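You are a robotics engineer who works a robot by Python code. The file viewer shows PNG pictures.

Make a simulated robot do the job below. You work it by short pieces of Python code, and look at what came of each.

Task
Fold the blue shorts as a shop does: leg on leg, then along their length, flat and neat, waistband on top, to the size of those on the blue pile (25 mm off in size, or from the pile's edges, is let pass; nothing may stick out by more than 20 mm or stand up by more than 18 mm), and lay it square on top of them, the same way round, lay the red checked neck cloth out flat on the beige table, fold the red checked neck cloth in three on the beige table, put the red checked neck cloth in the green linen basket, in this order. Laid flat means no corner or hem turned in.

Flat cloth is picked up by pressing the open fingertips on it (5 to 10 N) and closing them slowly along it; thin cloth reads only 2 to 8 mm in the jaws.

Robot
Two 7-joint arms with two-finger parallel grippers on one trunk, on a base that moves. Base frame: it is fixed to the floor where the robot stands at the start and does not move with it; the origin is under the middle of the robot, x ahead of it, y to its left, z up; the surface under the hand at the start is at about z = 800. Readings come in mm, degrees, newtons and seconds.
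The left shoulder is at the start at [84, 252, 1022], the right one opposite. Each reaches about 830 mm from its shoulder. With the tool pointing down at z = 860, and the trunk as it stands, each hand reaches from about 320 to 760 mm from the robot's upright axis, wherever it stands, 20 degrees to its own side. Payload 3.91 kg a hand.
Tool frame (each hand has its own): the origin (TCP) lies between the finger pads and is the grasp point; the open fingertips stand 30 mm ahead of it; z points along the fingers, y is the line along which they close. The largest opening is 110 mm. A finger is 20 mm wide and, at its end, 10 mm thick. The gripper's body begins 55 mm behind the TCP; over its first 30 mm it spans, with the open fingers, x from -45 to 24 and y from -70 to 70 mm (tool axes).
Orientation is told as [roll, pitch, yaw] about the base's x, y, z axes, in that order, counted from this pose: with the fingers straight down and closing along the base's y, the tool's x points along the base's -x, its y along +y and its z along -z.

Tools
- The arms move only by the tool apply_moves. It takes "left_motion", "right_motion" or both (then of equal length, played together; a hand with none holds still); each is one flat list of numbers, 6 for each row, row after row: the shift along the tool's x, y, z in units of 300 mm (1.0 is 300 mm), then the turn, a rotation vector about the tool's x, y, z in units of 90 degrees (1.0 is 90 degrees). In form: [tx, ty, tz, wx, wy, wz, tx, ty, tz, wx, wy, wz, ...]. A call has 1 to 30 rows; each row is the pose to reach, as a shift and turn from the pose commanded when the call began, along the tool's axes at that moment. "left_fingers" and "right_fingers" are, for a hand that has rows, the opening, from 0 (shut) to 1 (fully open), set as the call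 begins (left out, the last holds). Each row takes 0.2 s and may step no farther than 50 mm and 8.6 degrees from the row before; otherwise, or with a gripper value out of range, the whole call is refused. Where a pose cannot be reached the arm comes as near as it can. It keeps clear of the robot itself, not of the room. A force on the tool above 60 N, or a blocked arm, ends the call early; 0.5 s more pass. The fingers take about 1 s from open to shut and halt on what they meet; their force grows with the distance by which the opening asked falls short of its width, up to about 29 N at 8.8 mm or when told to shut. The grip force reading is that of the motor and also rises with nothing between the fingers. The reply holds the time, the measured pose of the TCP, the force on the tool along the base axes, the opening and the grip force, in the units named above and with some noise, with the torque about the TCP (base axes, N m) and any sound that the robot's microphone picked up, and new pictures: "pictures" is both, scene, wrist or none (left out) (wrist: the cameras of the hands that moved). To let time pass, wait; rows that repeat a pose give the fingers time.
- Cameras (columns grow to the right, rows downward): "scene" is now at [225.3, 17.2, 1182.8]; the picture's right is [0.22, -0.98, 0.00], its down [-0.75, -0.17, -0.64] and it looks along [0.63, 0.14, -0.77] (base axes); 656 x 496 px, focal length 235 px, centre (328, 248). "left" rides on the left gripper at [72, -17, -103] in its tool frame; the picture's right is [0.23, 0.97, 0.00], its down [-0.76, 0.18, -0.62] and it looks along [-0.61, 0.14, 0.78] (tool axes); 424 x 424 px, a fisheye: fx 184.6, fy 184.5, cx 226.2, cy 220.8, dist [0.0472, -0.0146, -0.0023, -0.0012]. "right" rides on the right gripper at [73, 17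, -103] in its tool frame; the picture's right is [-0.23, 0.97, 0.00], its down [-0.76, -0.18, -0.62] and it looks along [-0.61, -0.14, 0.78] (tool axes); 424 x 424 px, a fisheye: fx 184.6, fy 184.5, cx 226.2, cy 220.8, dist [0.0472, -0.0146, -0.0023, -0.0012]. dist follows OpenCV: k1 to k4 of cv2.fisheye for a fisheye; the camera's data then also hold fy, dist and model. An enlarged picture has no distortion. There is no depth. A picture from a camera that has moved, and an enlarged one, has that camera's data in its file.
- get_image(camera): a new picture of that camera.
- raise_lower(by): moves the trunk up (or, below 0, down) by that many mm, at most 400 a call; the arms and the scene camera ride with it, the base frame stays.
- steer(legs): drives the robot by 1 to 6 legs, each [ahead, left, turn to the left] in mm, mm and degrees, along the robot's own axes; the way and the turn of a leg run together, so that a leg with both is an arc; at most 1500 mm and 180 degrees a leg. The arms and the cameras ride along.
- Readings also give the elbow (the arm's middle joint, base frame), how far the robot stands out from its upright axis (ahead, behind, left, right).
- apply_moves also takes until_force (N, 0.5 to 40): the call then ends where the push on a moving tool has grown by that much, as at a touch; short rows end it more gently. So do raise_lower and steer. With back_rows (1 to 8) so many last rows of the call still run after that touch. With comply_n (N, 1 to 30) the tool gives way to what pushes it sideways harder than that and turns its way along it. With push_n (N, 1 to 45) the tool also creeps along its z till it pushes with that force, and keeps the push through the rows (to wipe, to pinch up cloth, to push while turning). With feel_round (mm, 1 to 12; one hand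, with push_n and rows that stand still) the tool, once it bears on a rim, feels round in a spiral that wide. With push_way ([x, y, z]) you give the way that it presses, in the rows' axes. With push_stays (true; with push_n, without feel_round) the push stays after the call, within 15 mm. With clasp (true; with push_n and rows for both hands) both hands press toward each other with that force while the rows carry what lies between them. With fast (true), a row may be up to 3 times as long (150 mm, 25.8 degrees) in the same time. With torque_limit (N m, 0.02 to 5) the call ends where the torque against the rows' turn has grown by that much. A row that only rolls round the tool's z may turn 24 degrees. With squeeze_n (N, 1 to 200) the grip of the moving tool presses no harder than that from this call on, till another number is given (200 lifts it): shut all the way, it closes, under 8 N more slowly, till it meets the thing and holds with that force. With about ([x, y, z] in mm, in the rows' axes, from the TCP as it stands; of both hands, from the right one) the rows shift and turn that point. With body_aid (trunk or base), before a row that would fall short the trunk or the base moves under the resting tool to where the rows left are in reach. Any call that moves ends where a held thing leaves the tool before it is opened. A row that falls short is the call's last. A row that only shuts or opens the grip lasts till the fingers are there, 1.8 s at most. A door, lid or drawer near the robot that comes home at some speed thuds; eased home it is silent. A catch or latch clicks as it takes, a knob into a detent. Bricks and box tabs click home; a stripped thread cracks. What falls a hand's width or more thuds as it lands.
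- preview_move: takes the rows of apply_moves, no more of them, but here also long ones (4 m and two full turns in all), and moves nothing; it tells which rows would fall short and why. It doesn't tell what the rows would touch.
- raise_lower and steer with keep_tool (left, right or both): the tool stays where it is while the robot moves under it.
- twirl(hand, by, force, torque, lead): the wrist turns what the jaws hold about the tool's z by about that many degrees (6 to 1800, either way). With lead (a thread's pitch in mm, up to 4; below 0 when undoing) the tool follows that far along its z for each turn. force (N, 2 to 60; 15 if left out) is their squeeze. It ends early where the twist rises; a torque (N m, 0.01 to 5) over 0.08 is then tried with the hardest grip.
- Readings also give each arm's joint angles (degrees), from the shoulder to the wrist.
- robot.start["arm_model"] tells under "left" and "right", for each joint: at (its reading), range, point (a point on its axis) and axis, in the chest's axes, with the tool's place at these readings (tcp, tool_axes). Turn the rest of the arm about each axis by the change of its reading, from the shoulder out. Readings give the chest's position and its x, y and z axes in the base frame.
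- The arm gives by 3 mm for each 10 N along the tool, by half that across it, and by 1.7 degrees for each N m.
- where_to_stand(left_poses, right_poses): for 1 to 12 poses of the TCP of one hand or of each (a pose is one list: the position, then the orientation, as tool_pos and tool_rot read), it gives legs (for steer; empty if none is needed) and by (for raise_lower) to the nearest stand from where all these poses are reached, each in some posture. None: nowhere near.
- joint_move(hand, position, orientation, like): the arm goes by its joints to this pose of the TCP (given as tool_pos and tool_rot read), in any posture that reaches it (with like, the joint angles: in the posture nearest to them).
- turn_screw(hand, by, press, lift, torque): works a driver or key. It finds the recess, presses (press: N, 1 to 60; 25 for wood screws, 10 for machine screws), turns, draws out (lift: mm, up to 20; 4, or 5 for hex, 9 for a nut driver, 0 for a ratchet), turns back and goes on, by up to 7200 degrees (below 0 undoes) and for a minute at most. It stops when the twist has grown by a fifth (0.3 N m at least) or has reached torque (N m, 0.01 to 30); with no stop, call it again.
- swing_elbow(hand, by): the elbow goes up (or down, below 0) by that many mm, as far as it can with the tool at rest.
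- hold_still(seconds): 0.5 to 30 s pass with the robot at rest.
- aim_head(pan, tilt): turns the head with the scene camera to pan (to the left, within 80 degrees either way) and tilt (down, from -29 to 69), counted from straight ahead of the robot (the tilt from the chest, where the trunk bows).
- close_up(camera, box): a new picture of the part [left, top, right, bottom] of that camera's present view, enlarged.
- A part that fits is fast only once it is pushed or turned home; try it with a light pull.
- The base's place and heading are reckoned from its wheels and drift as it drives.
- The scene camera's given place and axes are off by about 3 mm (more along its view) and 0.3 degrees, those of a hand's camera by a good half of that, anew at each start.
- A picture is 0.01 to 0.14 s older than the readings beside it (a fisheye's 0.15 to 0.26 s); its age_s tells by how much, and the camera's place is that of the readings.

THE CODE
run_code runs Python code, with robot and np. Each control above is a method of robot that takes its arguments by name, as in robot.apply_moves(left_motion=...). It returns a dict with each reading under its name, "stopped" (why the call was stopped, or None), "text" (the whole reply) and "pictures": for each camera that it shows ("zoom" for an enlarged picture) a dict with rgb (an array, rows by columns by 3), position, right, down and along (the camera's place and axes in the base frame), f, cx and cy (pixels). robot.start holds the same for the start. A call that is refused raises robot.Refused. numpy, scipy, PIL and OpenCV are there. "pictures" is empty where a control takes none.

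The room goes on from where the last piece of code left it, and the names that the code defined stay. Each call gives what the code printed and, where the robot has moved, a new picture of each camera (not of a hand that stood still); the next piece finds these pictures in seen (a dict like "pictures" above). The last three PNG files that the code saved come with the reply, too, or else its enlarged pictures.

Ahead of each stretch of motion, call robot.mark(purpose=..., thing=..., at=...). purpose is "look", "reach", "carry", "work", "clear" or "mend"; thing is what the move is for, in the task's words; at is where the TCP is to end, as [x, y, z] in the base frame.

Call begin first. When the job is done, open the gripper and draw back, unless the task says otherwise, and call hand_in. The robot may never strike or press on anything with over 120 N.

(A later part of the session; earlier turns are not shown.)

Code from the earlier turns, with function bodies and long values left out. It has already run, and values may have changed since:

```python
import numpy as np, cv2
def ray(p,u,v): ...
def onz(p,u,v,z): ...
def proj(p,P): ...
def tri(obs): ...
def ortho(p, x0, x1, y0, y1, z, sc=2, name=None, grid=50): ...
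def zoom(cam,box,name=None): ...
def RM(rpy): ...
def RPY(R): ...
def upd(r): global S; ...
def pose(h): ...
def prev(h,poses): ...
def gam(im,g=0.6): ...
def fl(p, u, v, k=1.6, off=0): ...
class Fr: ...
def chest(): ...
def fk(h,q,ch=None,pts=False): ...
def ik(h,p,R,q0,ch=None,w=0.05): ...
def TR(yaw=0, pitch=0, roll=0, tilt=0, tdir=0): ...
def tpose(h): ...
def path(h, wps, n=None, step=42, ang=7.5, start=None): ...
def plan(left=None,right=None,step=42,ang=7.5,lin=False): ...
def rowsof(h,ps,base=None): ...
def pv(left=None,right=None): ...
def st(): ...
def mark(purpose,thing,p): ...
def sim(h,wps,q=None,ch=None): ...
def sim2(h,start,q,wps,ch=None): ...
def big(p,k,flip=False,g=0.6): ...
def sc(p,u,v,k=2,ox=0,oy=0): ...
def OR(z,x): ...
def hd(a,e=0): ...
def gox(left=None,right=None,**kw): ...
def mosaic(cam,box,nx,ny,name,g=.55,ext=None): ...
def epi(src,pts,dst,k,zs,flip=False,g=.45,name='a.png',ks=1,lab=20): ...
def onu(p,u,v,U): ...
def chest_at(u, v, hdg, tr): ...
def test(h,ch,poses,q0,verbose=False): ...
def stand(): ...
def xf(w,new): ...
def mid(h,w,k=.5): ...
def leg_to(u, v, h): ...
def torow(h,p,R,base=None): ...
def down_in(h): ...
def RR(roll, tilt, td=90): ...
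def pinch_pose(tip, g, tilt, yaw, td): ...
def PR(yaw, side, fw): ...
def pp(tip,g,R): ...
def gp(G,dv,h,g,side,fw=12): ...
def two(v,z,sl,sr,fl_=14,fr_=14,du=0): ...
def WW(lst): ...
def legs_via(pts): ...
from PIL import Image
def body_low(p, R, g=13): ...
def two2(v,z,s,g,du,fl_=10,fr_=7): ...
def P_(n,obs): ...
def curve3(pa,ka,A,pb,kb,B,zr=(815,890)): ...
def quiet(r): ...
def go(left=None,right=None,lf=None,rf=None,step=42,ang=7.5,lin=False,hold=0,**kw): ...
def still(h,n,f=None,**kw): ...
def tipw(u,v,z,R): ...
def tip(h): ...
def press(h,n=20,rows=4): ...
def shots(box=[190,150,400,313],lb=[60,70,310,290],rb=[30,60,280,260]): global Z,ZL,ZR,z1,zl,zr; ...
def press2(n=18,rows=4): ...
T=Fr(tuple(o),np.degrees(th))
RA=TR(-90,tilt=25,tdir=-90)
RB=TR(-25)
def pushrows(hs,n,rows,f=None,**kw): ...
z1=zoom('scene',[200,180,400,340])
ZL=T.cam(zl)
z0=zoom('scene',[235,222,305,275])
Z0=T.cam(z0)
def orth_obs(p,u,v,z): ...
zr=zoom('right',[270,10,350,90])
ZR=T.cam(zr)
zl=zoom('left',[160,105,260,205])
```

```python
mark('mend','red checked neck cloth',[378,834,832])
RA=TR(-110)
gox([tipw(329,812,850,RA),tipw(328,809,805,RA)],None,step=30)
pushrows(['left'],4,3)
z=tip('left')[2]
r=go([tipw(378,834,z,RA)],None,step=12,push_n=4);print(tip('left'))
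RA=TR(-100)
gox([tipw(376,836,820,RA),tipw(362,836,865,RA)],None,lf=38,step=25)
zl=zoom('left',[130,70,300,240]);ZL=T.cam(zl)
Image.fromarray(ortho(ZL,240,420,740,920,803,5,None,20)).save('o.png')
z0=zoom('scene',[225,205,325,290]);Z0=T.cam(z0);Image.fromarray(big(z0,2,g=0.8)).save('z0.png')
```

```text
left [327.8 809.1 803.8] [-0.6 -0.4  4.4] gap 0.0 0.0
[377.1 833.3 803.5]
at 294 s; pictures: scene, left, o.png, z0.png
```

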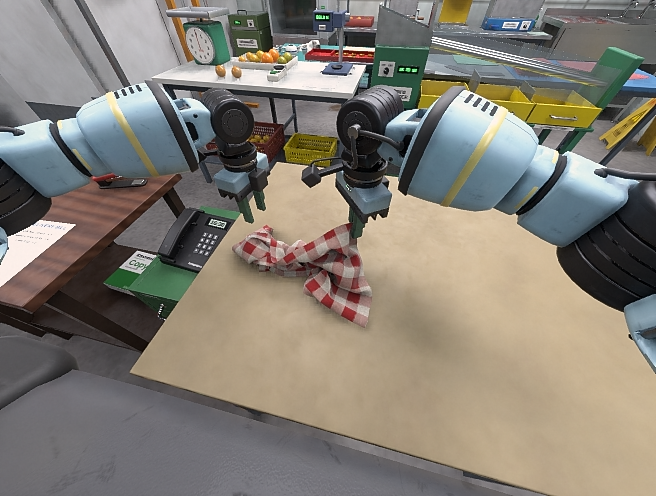

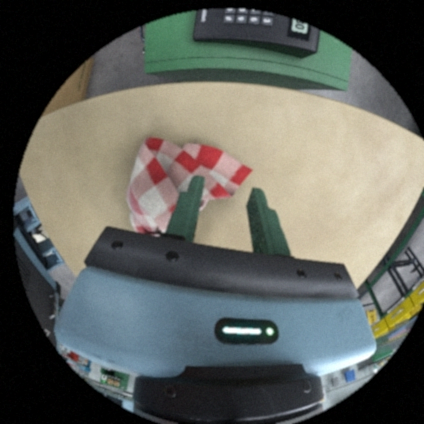

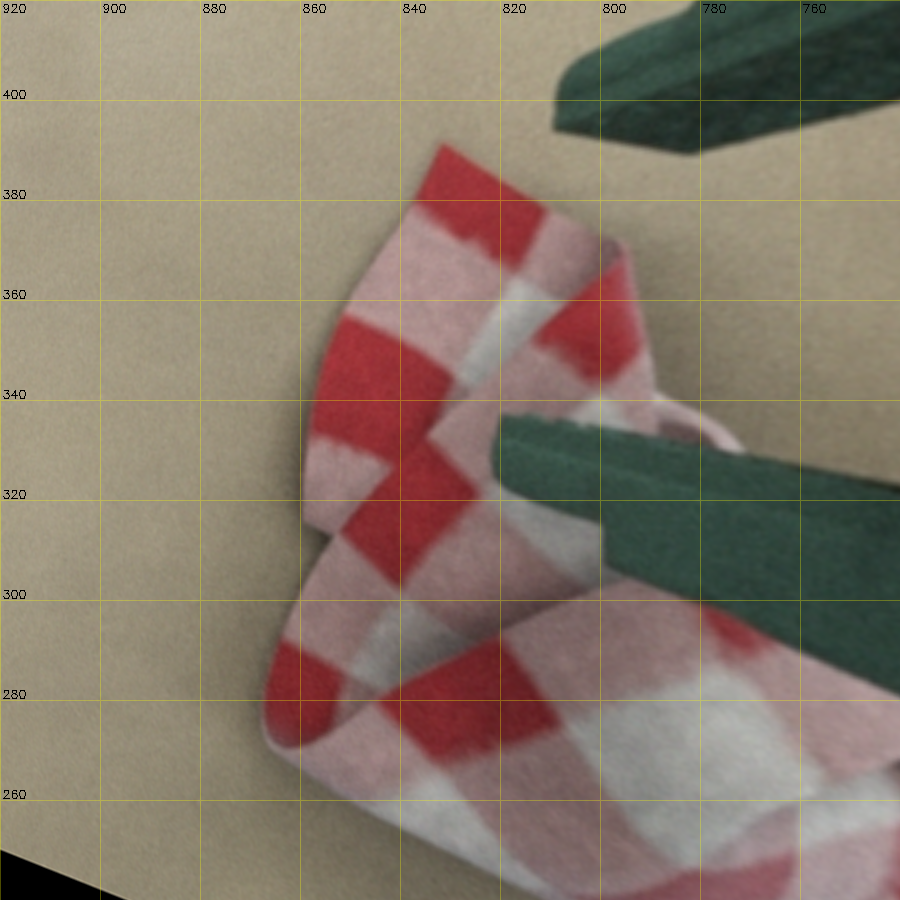

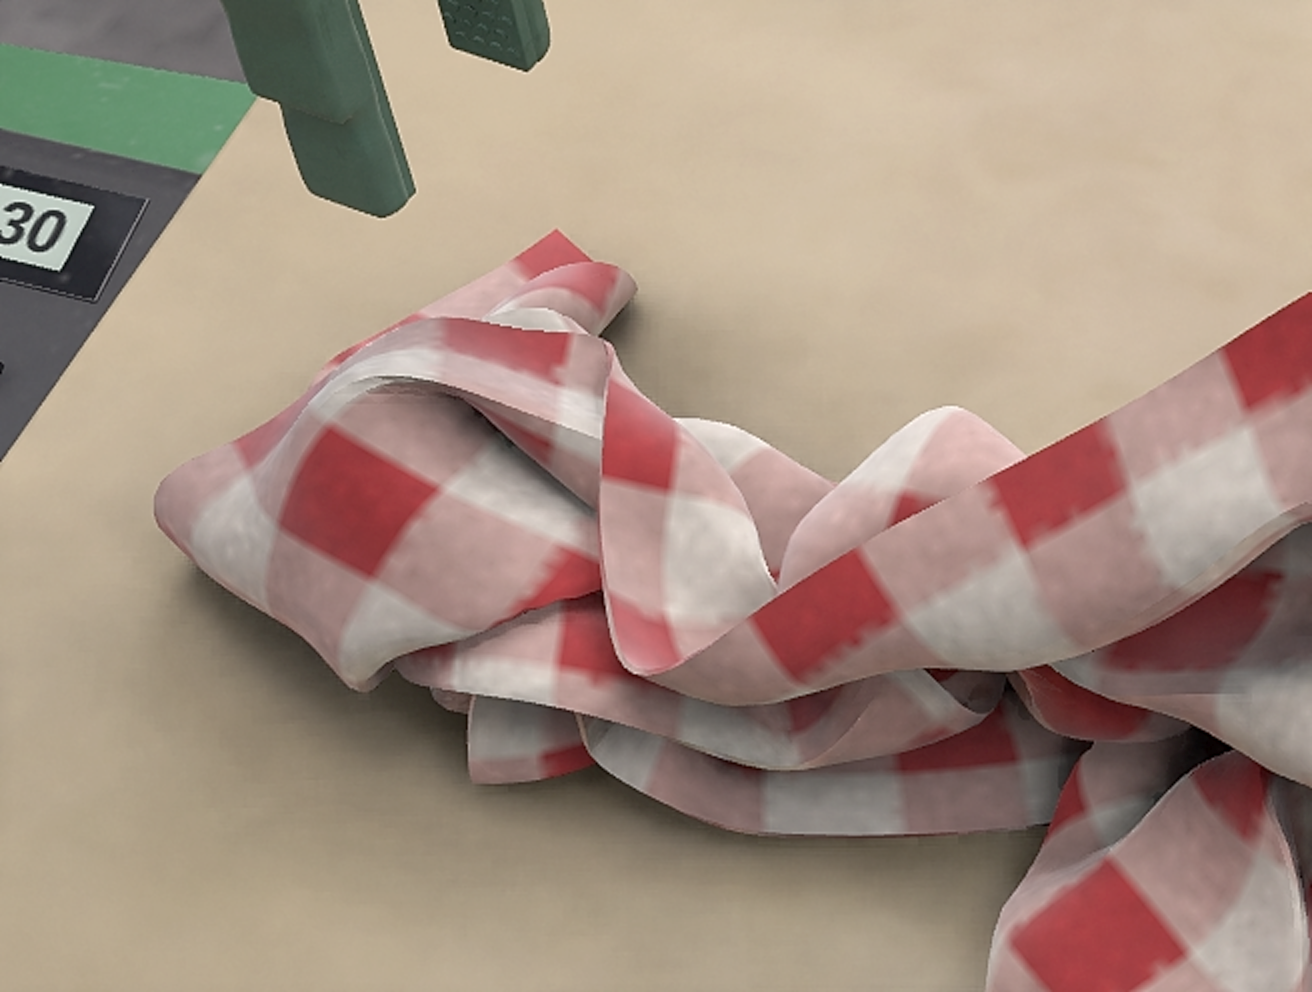

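```python
RA=TR(-176)
mark('reach','red checked neck cloth',[377,824,832])
gox([tipw(377,824,845,RA),tipw(377,824,804,RA)],None,lf=58,step=25)
pushrows(['left'],6,3)
zl=zoom('left',[130,90,320,280]);a=big(zl,1.8,g=.8)
pushrows(['left'],6,5,f=0,squeeze_n=25)
zl=zoom('left',[130,90,320,280]);Image.fromarray(np.hstack([a,big(zl,1.8,g=.8)])).save('w.png')
```

```text
left [377.4 823.9 802.3] [-0.6  0.2  7.5] gap 58.1 0.7
left [378.1 824.  802.9] [-1.3  0.2  5.5] gap 2.8 28.6
at 301 s; pictures: scene, left, w.png
```

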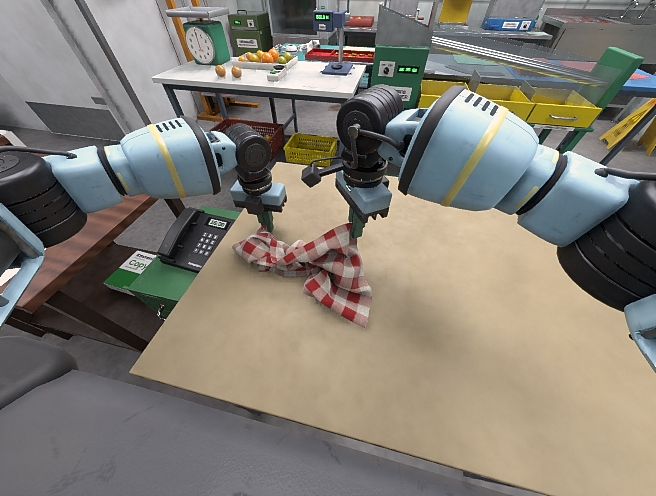

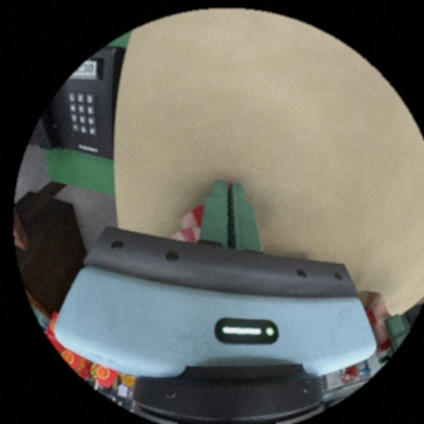

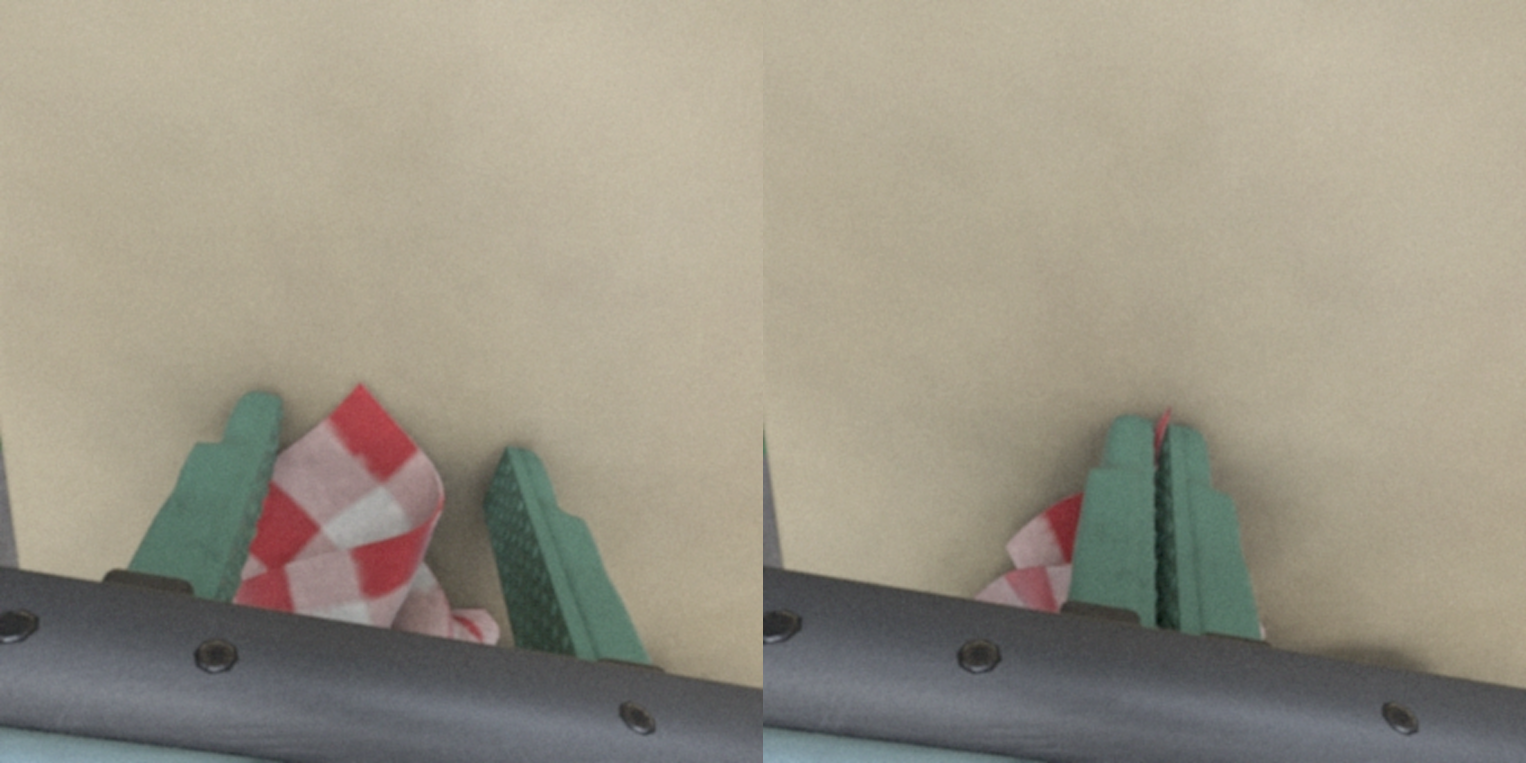

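```python
mark('work','red checked neck cloth',[380,355,1130])
F=lambda t,y=-90: TR(y,tilt=t,tdir=0)
L=[tipw(382,820,850,F(0,-165)),tipw(385,790,960,F(10,-120)),tipw(390,755,1100,F(30))]
R_=[tipw(335,570,910,F(0,-65)),tipw(365,460,985,F(10,-85)),tipw(390,355,1100,F(30))]
gox(L,R_,step=36);st()
ps=robot.get_image(camera='scene')['pictures']['scene'];Image.fromarray(ps['rgb']).resize((1312,992),Image.LANCZOS).save('s.png')
```

```text
left [ 375.2  755.  1123.9] [ 30.1   0.1 -90.1] F [ 0.3 -1.9  0.1] gap 2.8 29.2 q [143  38 -83  94  83 -92 -35] elb [ 108.4  989.2 1182.9]
right [ 374.8  354.9 1125.1] [ 30.4   0.2 -90.1] F [-2.1 -0.4 -2.4] gap 2.4 27.4 q [ 137   38  -74   94 -101   97  -35] elb [ 119.9  122.6 1160. ]
t 303.7 robot [-225.1  553.1] 0.2 trunk [-342.0, 173.0] stopped None
at 304 s; pictures: scene, right, left, s.png
```

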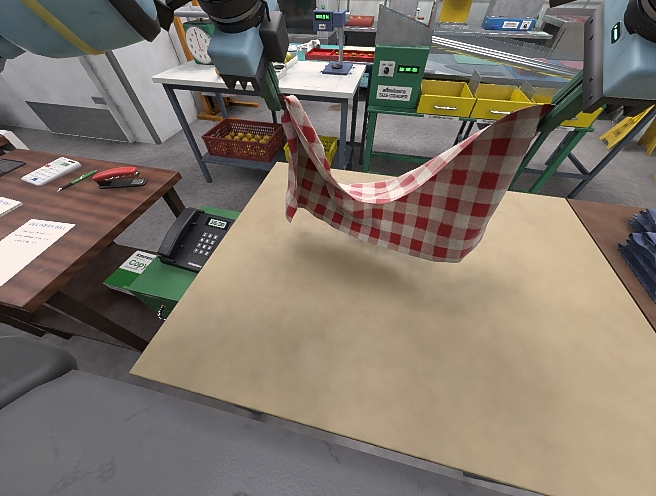

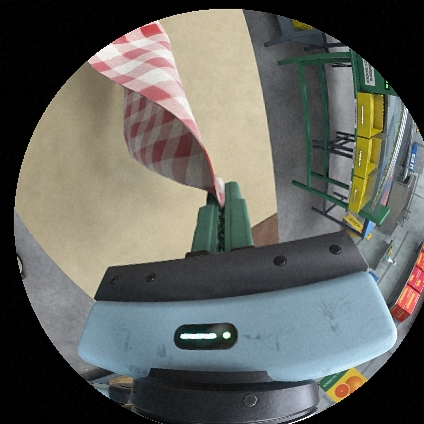

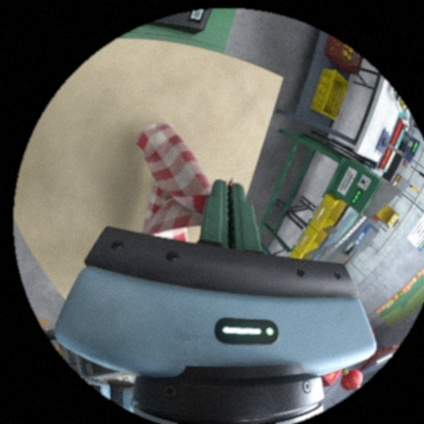

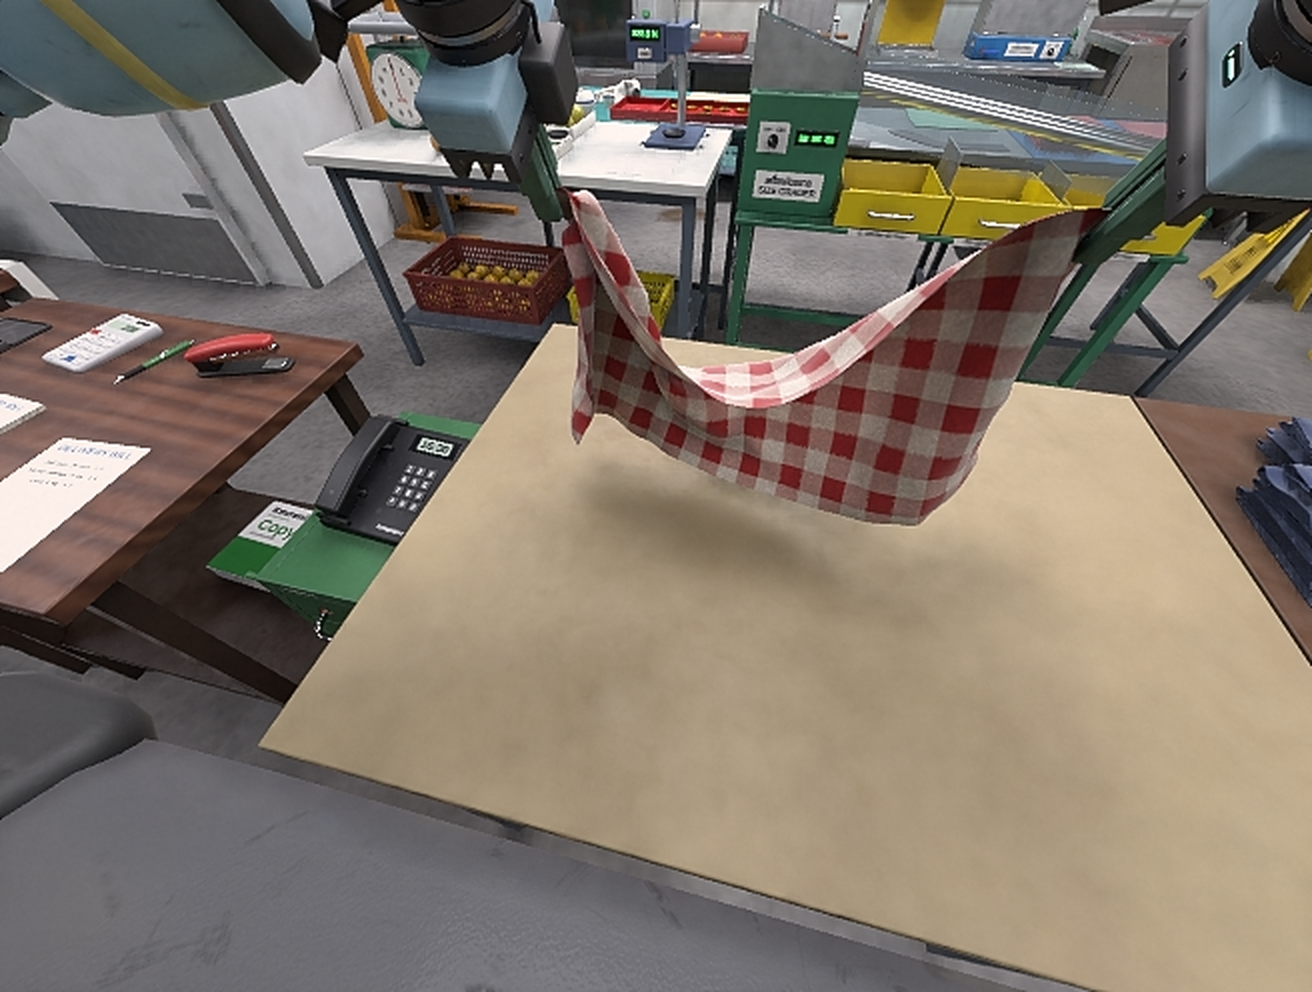

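```python
z1=zoom('scene',[270,80,430,270]);Image.fromarray(big(z1,2.2,g=0.7)).save('z1.png');Z=T.cam(z1)
z2=zoom('scene',[390,85,570,275]);Image.fromarray(big(z2,2.2,g=0.7)).save('z2.png');Z2=T.cam(z2)
zr=zoom('right',[70,10,270,220]);ZR=T.cam(zr);zl=zoom('left',[120,100,280,260]);ZL=T.cam(zl)
Image.fromarray(np.hstack([big(zl,2,g=.7),big(zr,2,g=.8)])).save('w.png')
```

```text
at 309 s; pictures: z1.png, z2.png, w.png
```

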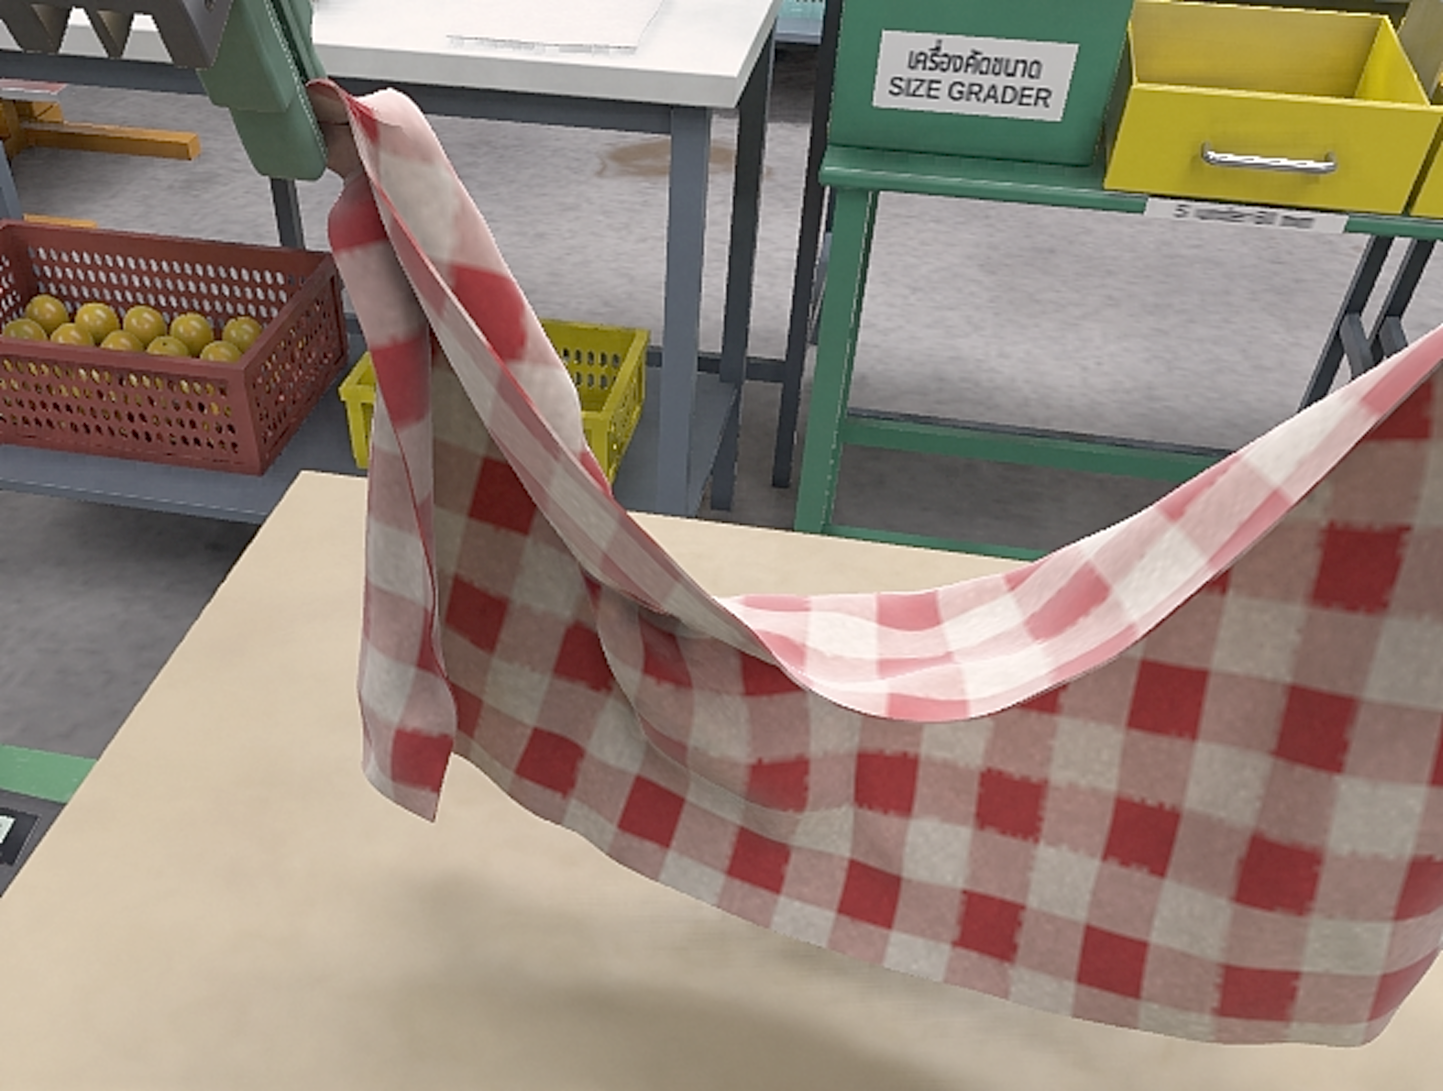

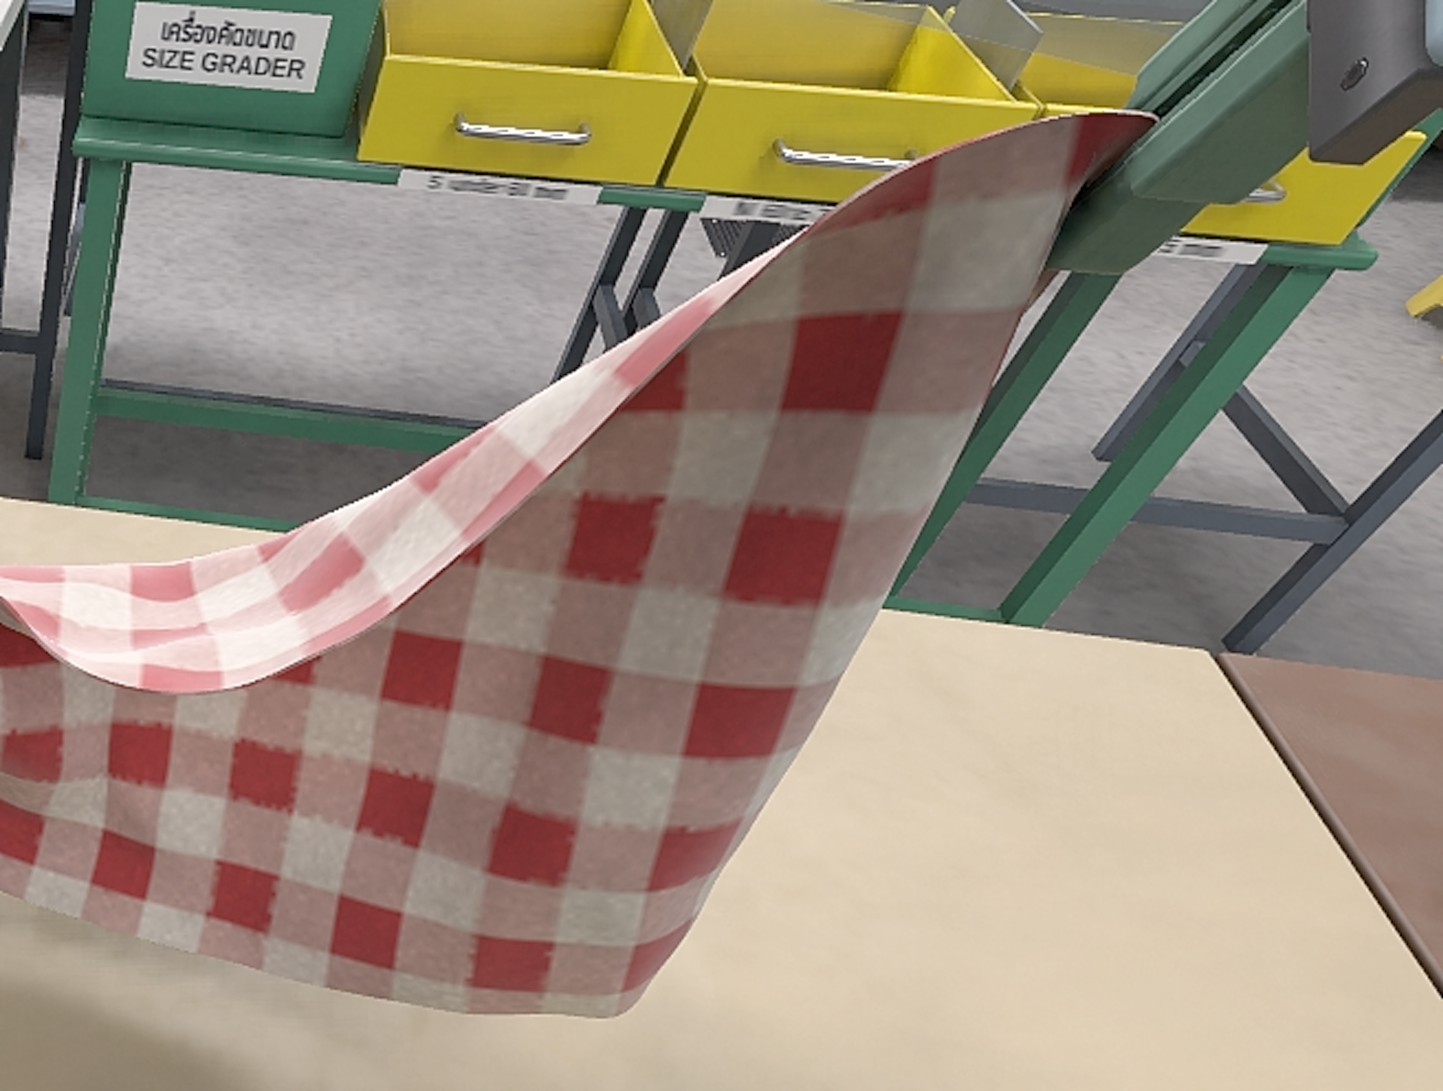

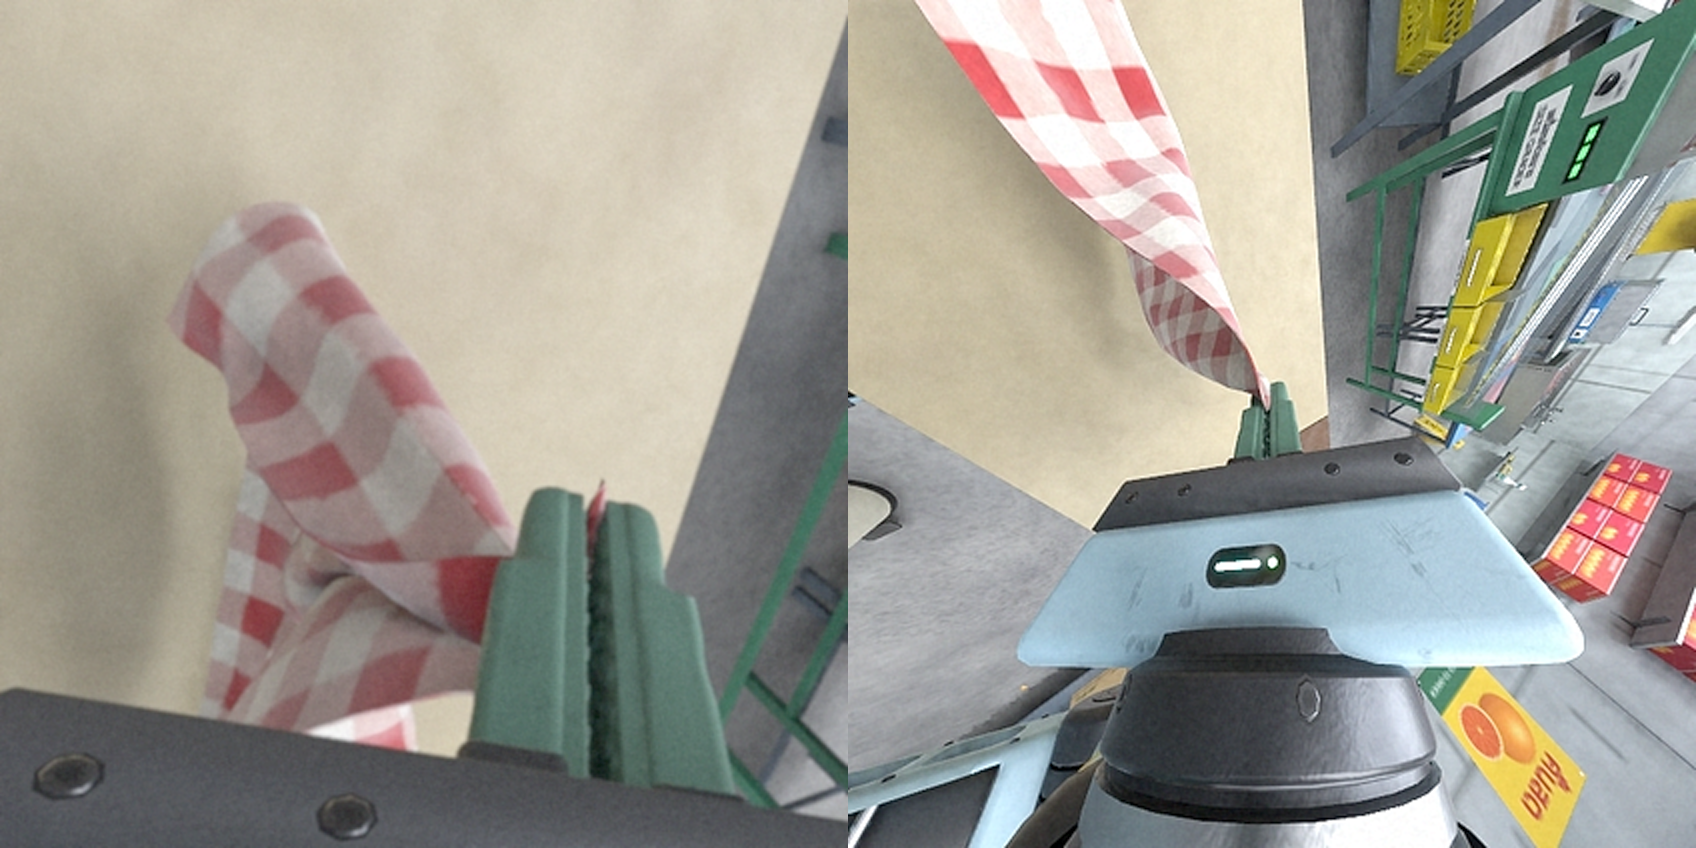

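```python
gox([tipw(370,782,1100,F(20))],[tipw(370,328,1100,F(20))],step=12);st()
z1=zoom('scene',[260,70,420,280]);Image.fromarray(big(z1,2.2,g=0.7)).save('z1.png');Z=T.cam(z1)
z2=zoom('scene',[400,80,610,300]);Image.fromarray(big(z2,2.2,g=0.7)).save('z2.png');Z2=T.cam(z2)
```

```text
left [ 359.   781.1 1128. ] [ 19.6  -0.1 -89.9] F [ 0.  -1.5  0. ] gap 2.8 29.0 q [143  39 -82  88  92 -99 -40] elb [ 105.1  992.1 1185.2]
right [ 359.2  327.5 1128.5] [ 19.7   0.1 -90. ] F [-1.3  0.  -1.8] gap 2.4 26.6 q [138  38 -74  88 -93 104 -40] elb [ 117.2  119.2 1165. ]
t 309.6 robot [-225.1  553.1] 0.2 trunk [-342.0, 173.0] stopped None
at 311 s; pictures: scene, right, left, z1.png, z2.png
```

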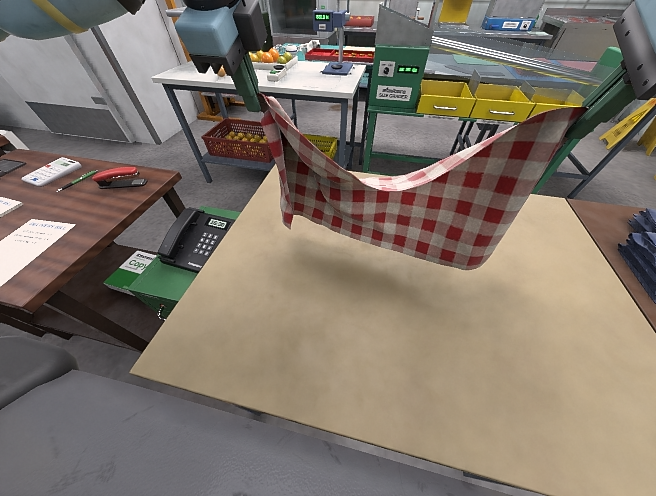

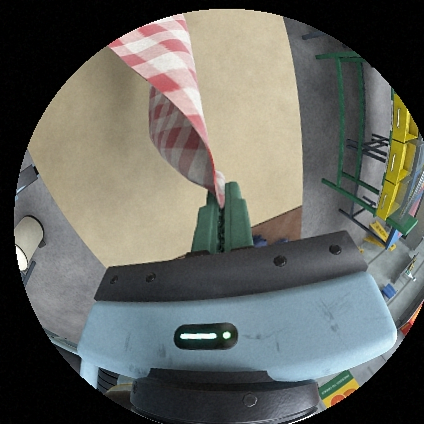

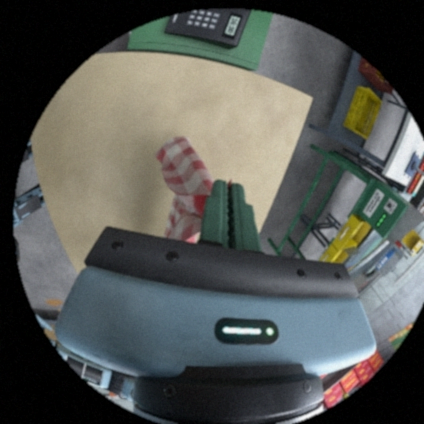

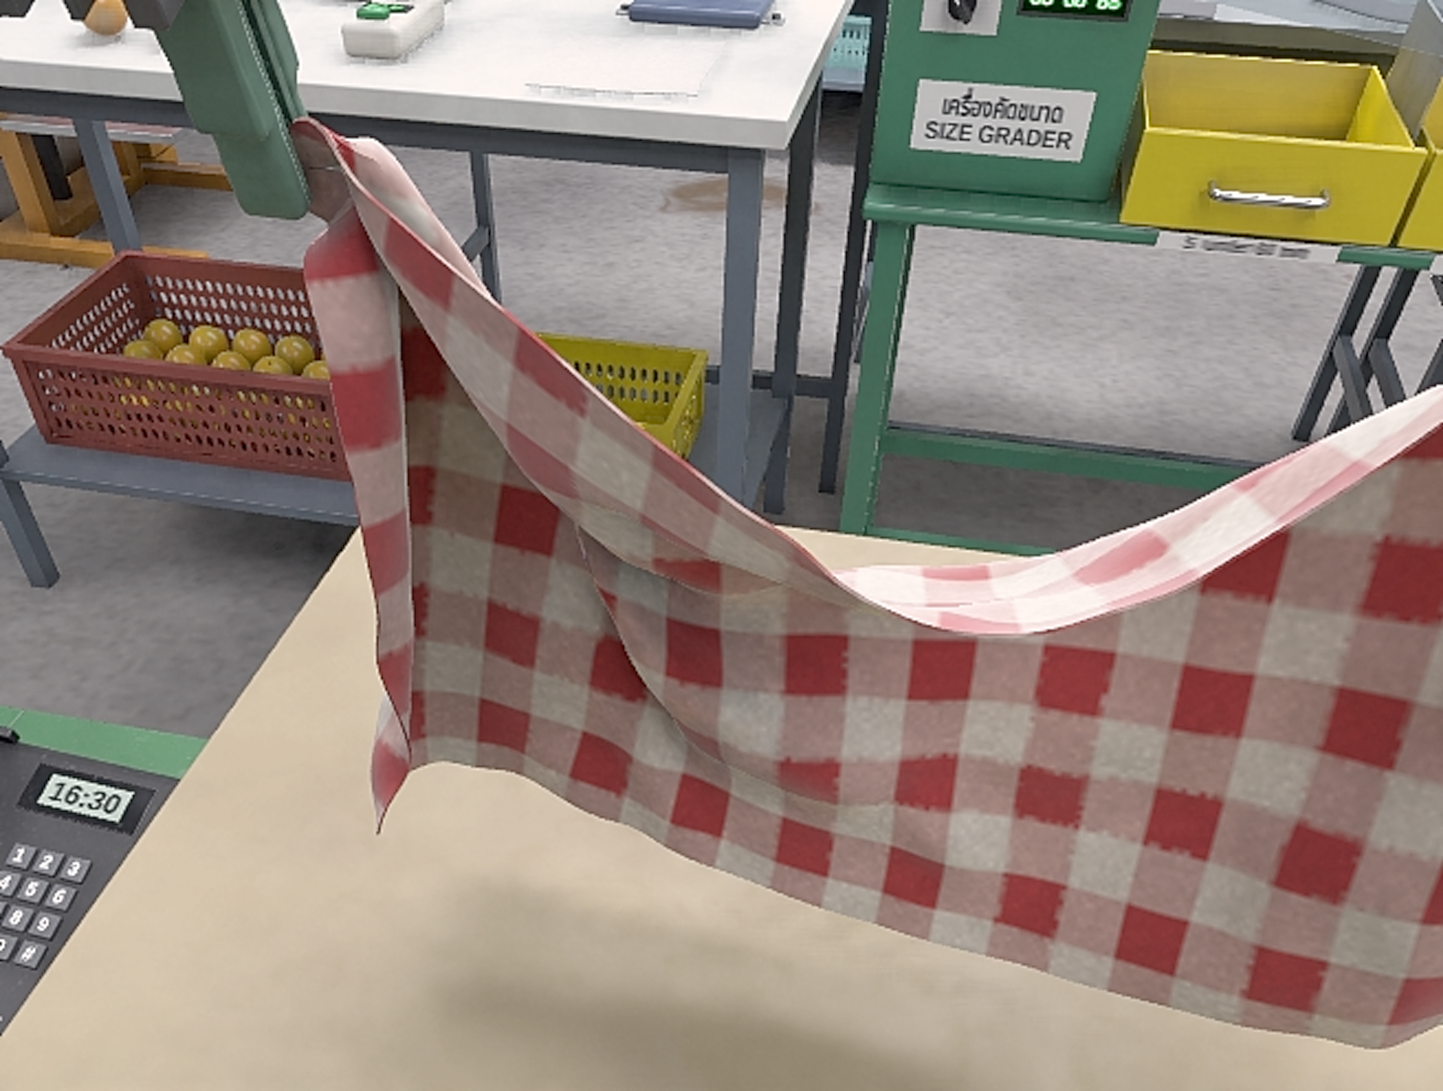

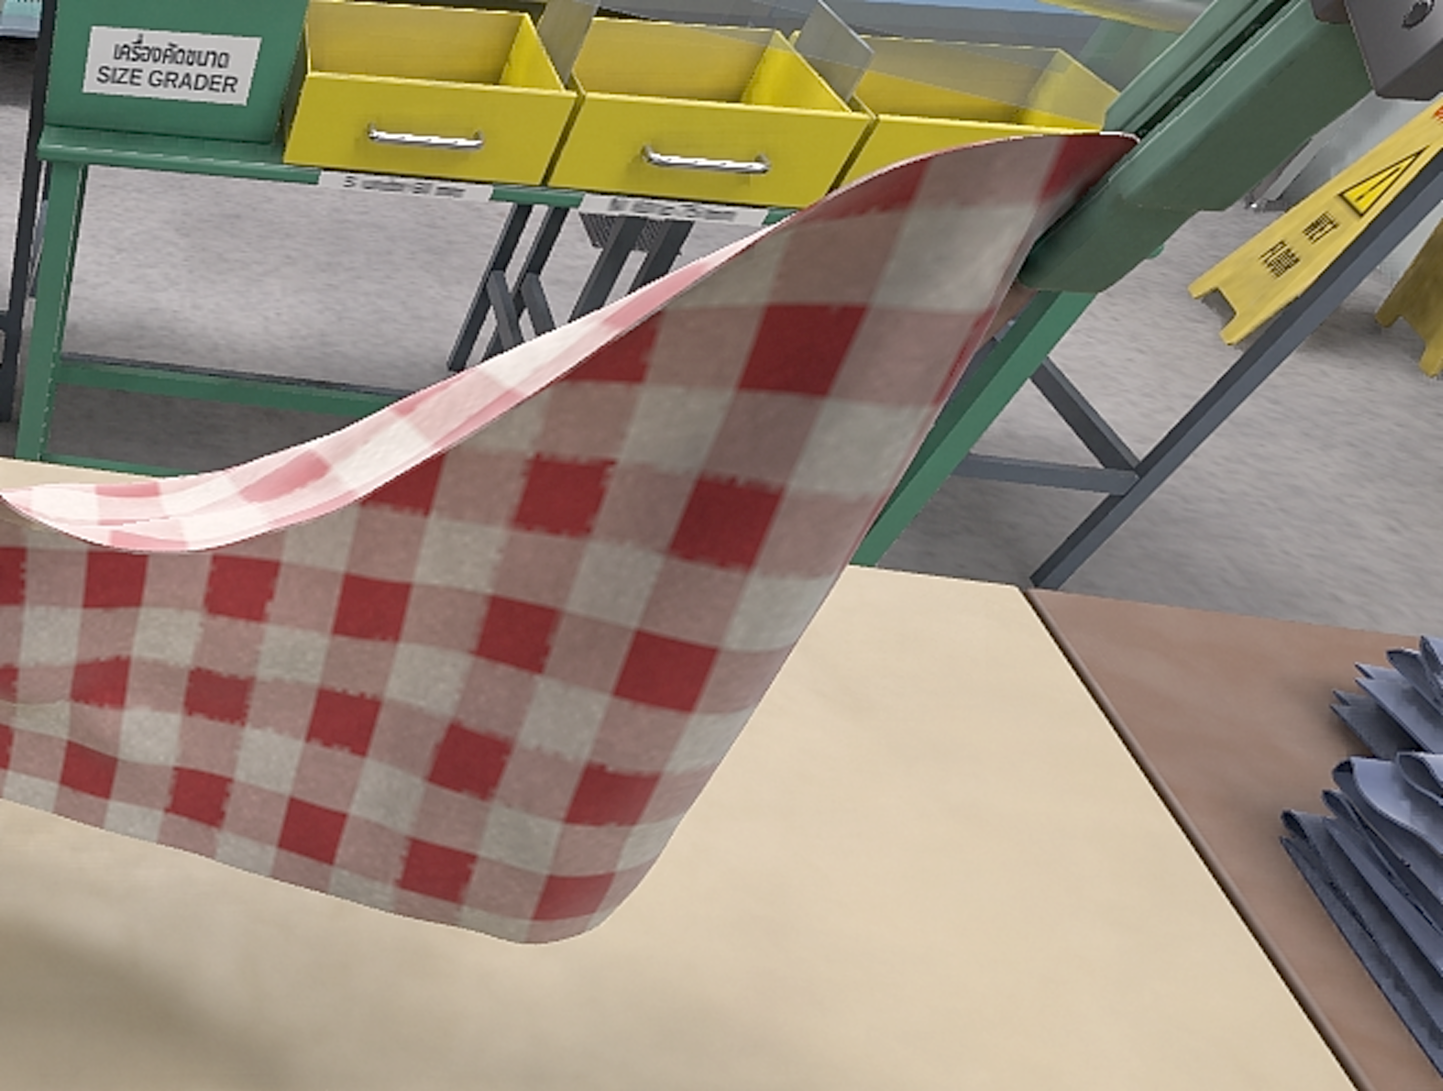

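```python
gox([tipw(360,800,1100,F(15))],[tipw(360,310,1100,F(15))],step=9);st()
z1=zoom('scene',[240,70,420,280]);Image.fromarray(big(z1,2.2,g=0.7)).save('z1.png');Z=T.cam(z1)
z2=zoom('scene',[400,80,630,310]);Image.fromarray(big(z2,2.2,g=0.7)).save('z2.png');Z2=T.cam(z2)
zr=zoom('right',[110,20,270,220]);ZR=T.cam(zr);zl=zoom('left',[120,100,280,260]);ZL=T.cam(zl)
Image.fromarray(np.hstack([big(zl,2,g=.7),big(zr,2,g=.8)])).save('w.png')
```

```text
left [ 352.5  800.5 1128.7] [ 15.3   0.1 -89.8] F [ 0.2 -1.4  0. ] gap 2.8 29.1 q [ 143   40  -82   86   94 -103  -43] elb [ 101.8  997.  1185. ]
right [ 352.1  309.5 1128.8] [ 15.3  -0.1 -89.9] F [-1.2 -0.2 -1.5] gap 2.4 27.4 q [142  40 -81  86 -86 104 -43] elb [ 104.6  111.4 1181.9]
t 314.6 robot [-225.1  553.1] 0.2 trunk [-342.0, 173.0] stopped None
at 316 s; pictures: scene, right, left, z1.png, z2.png, w.png
```

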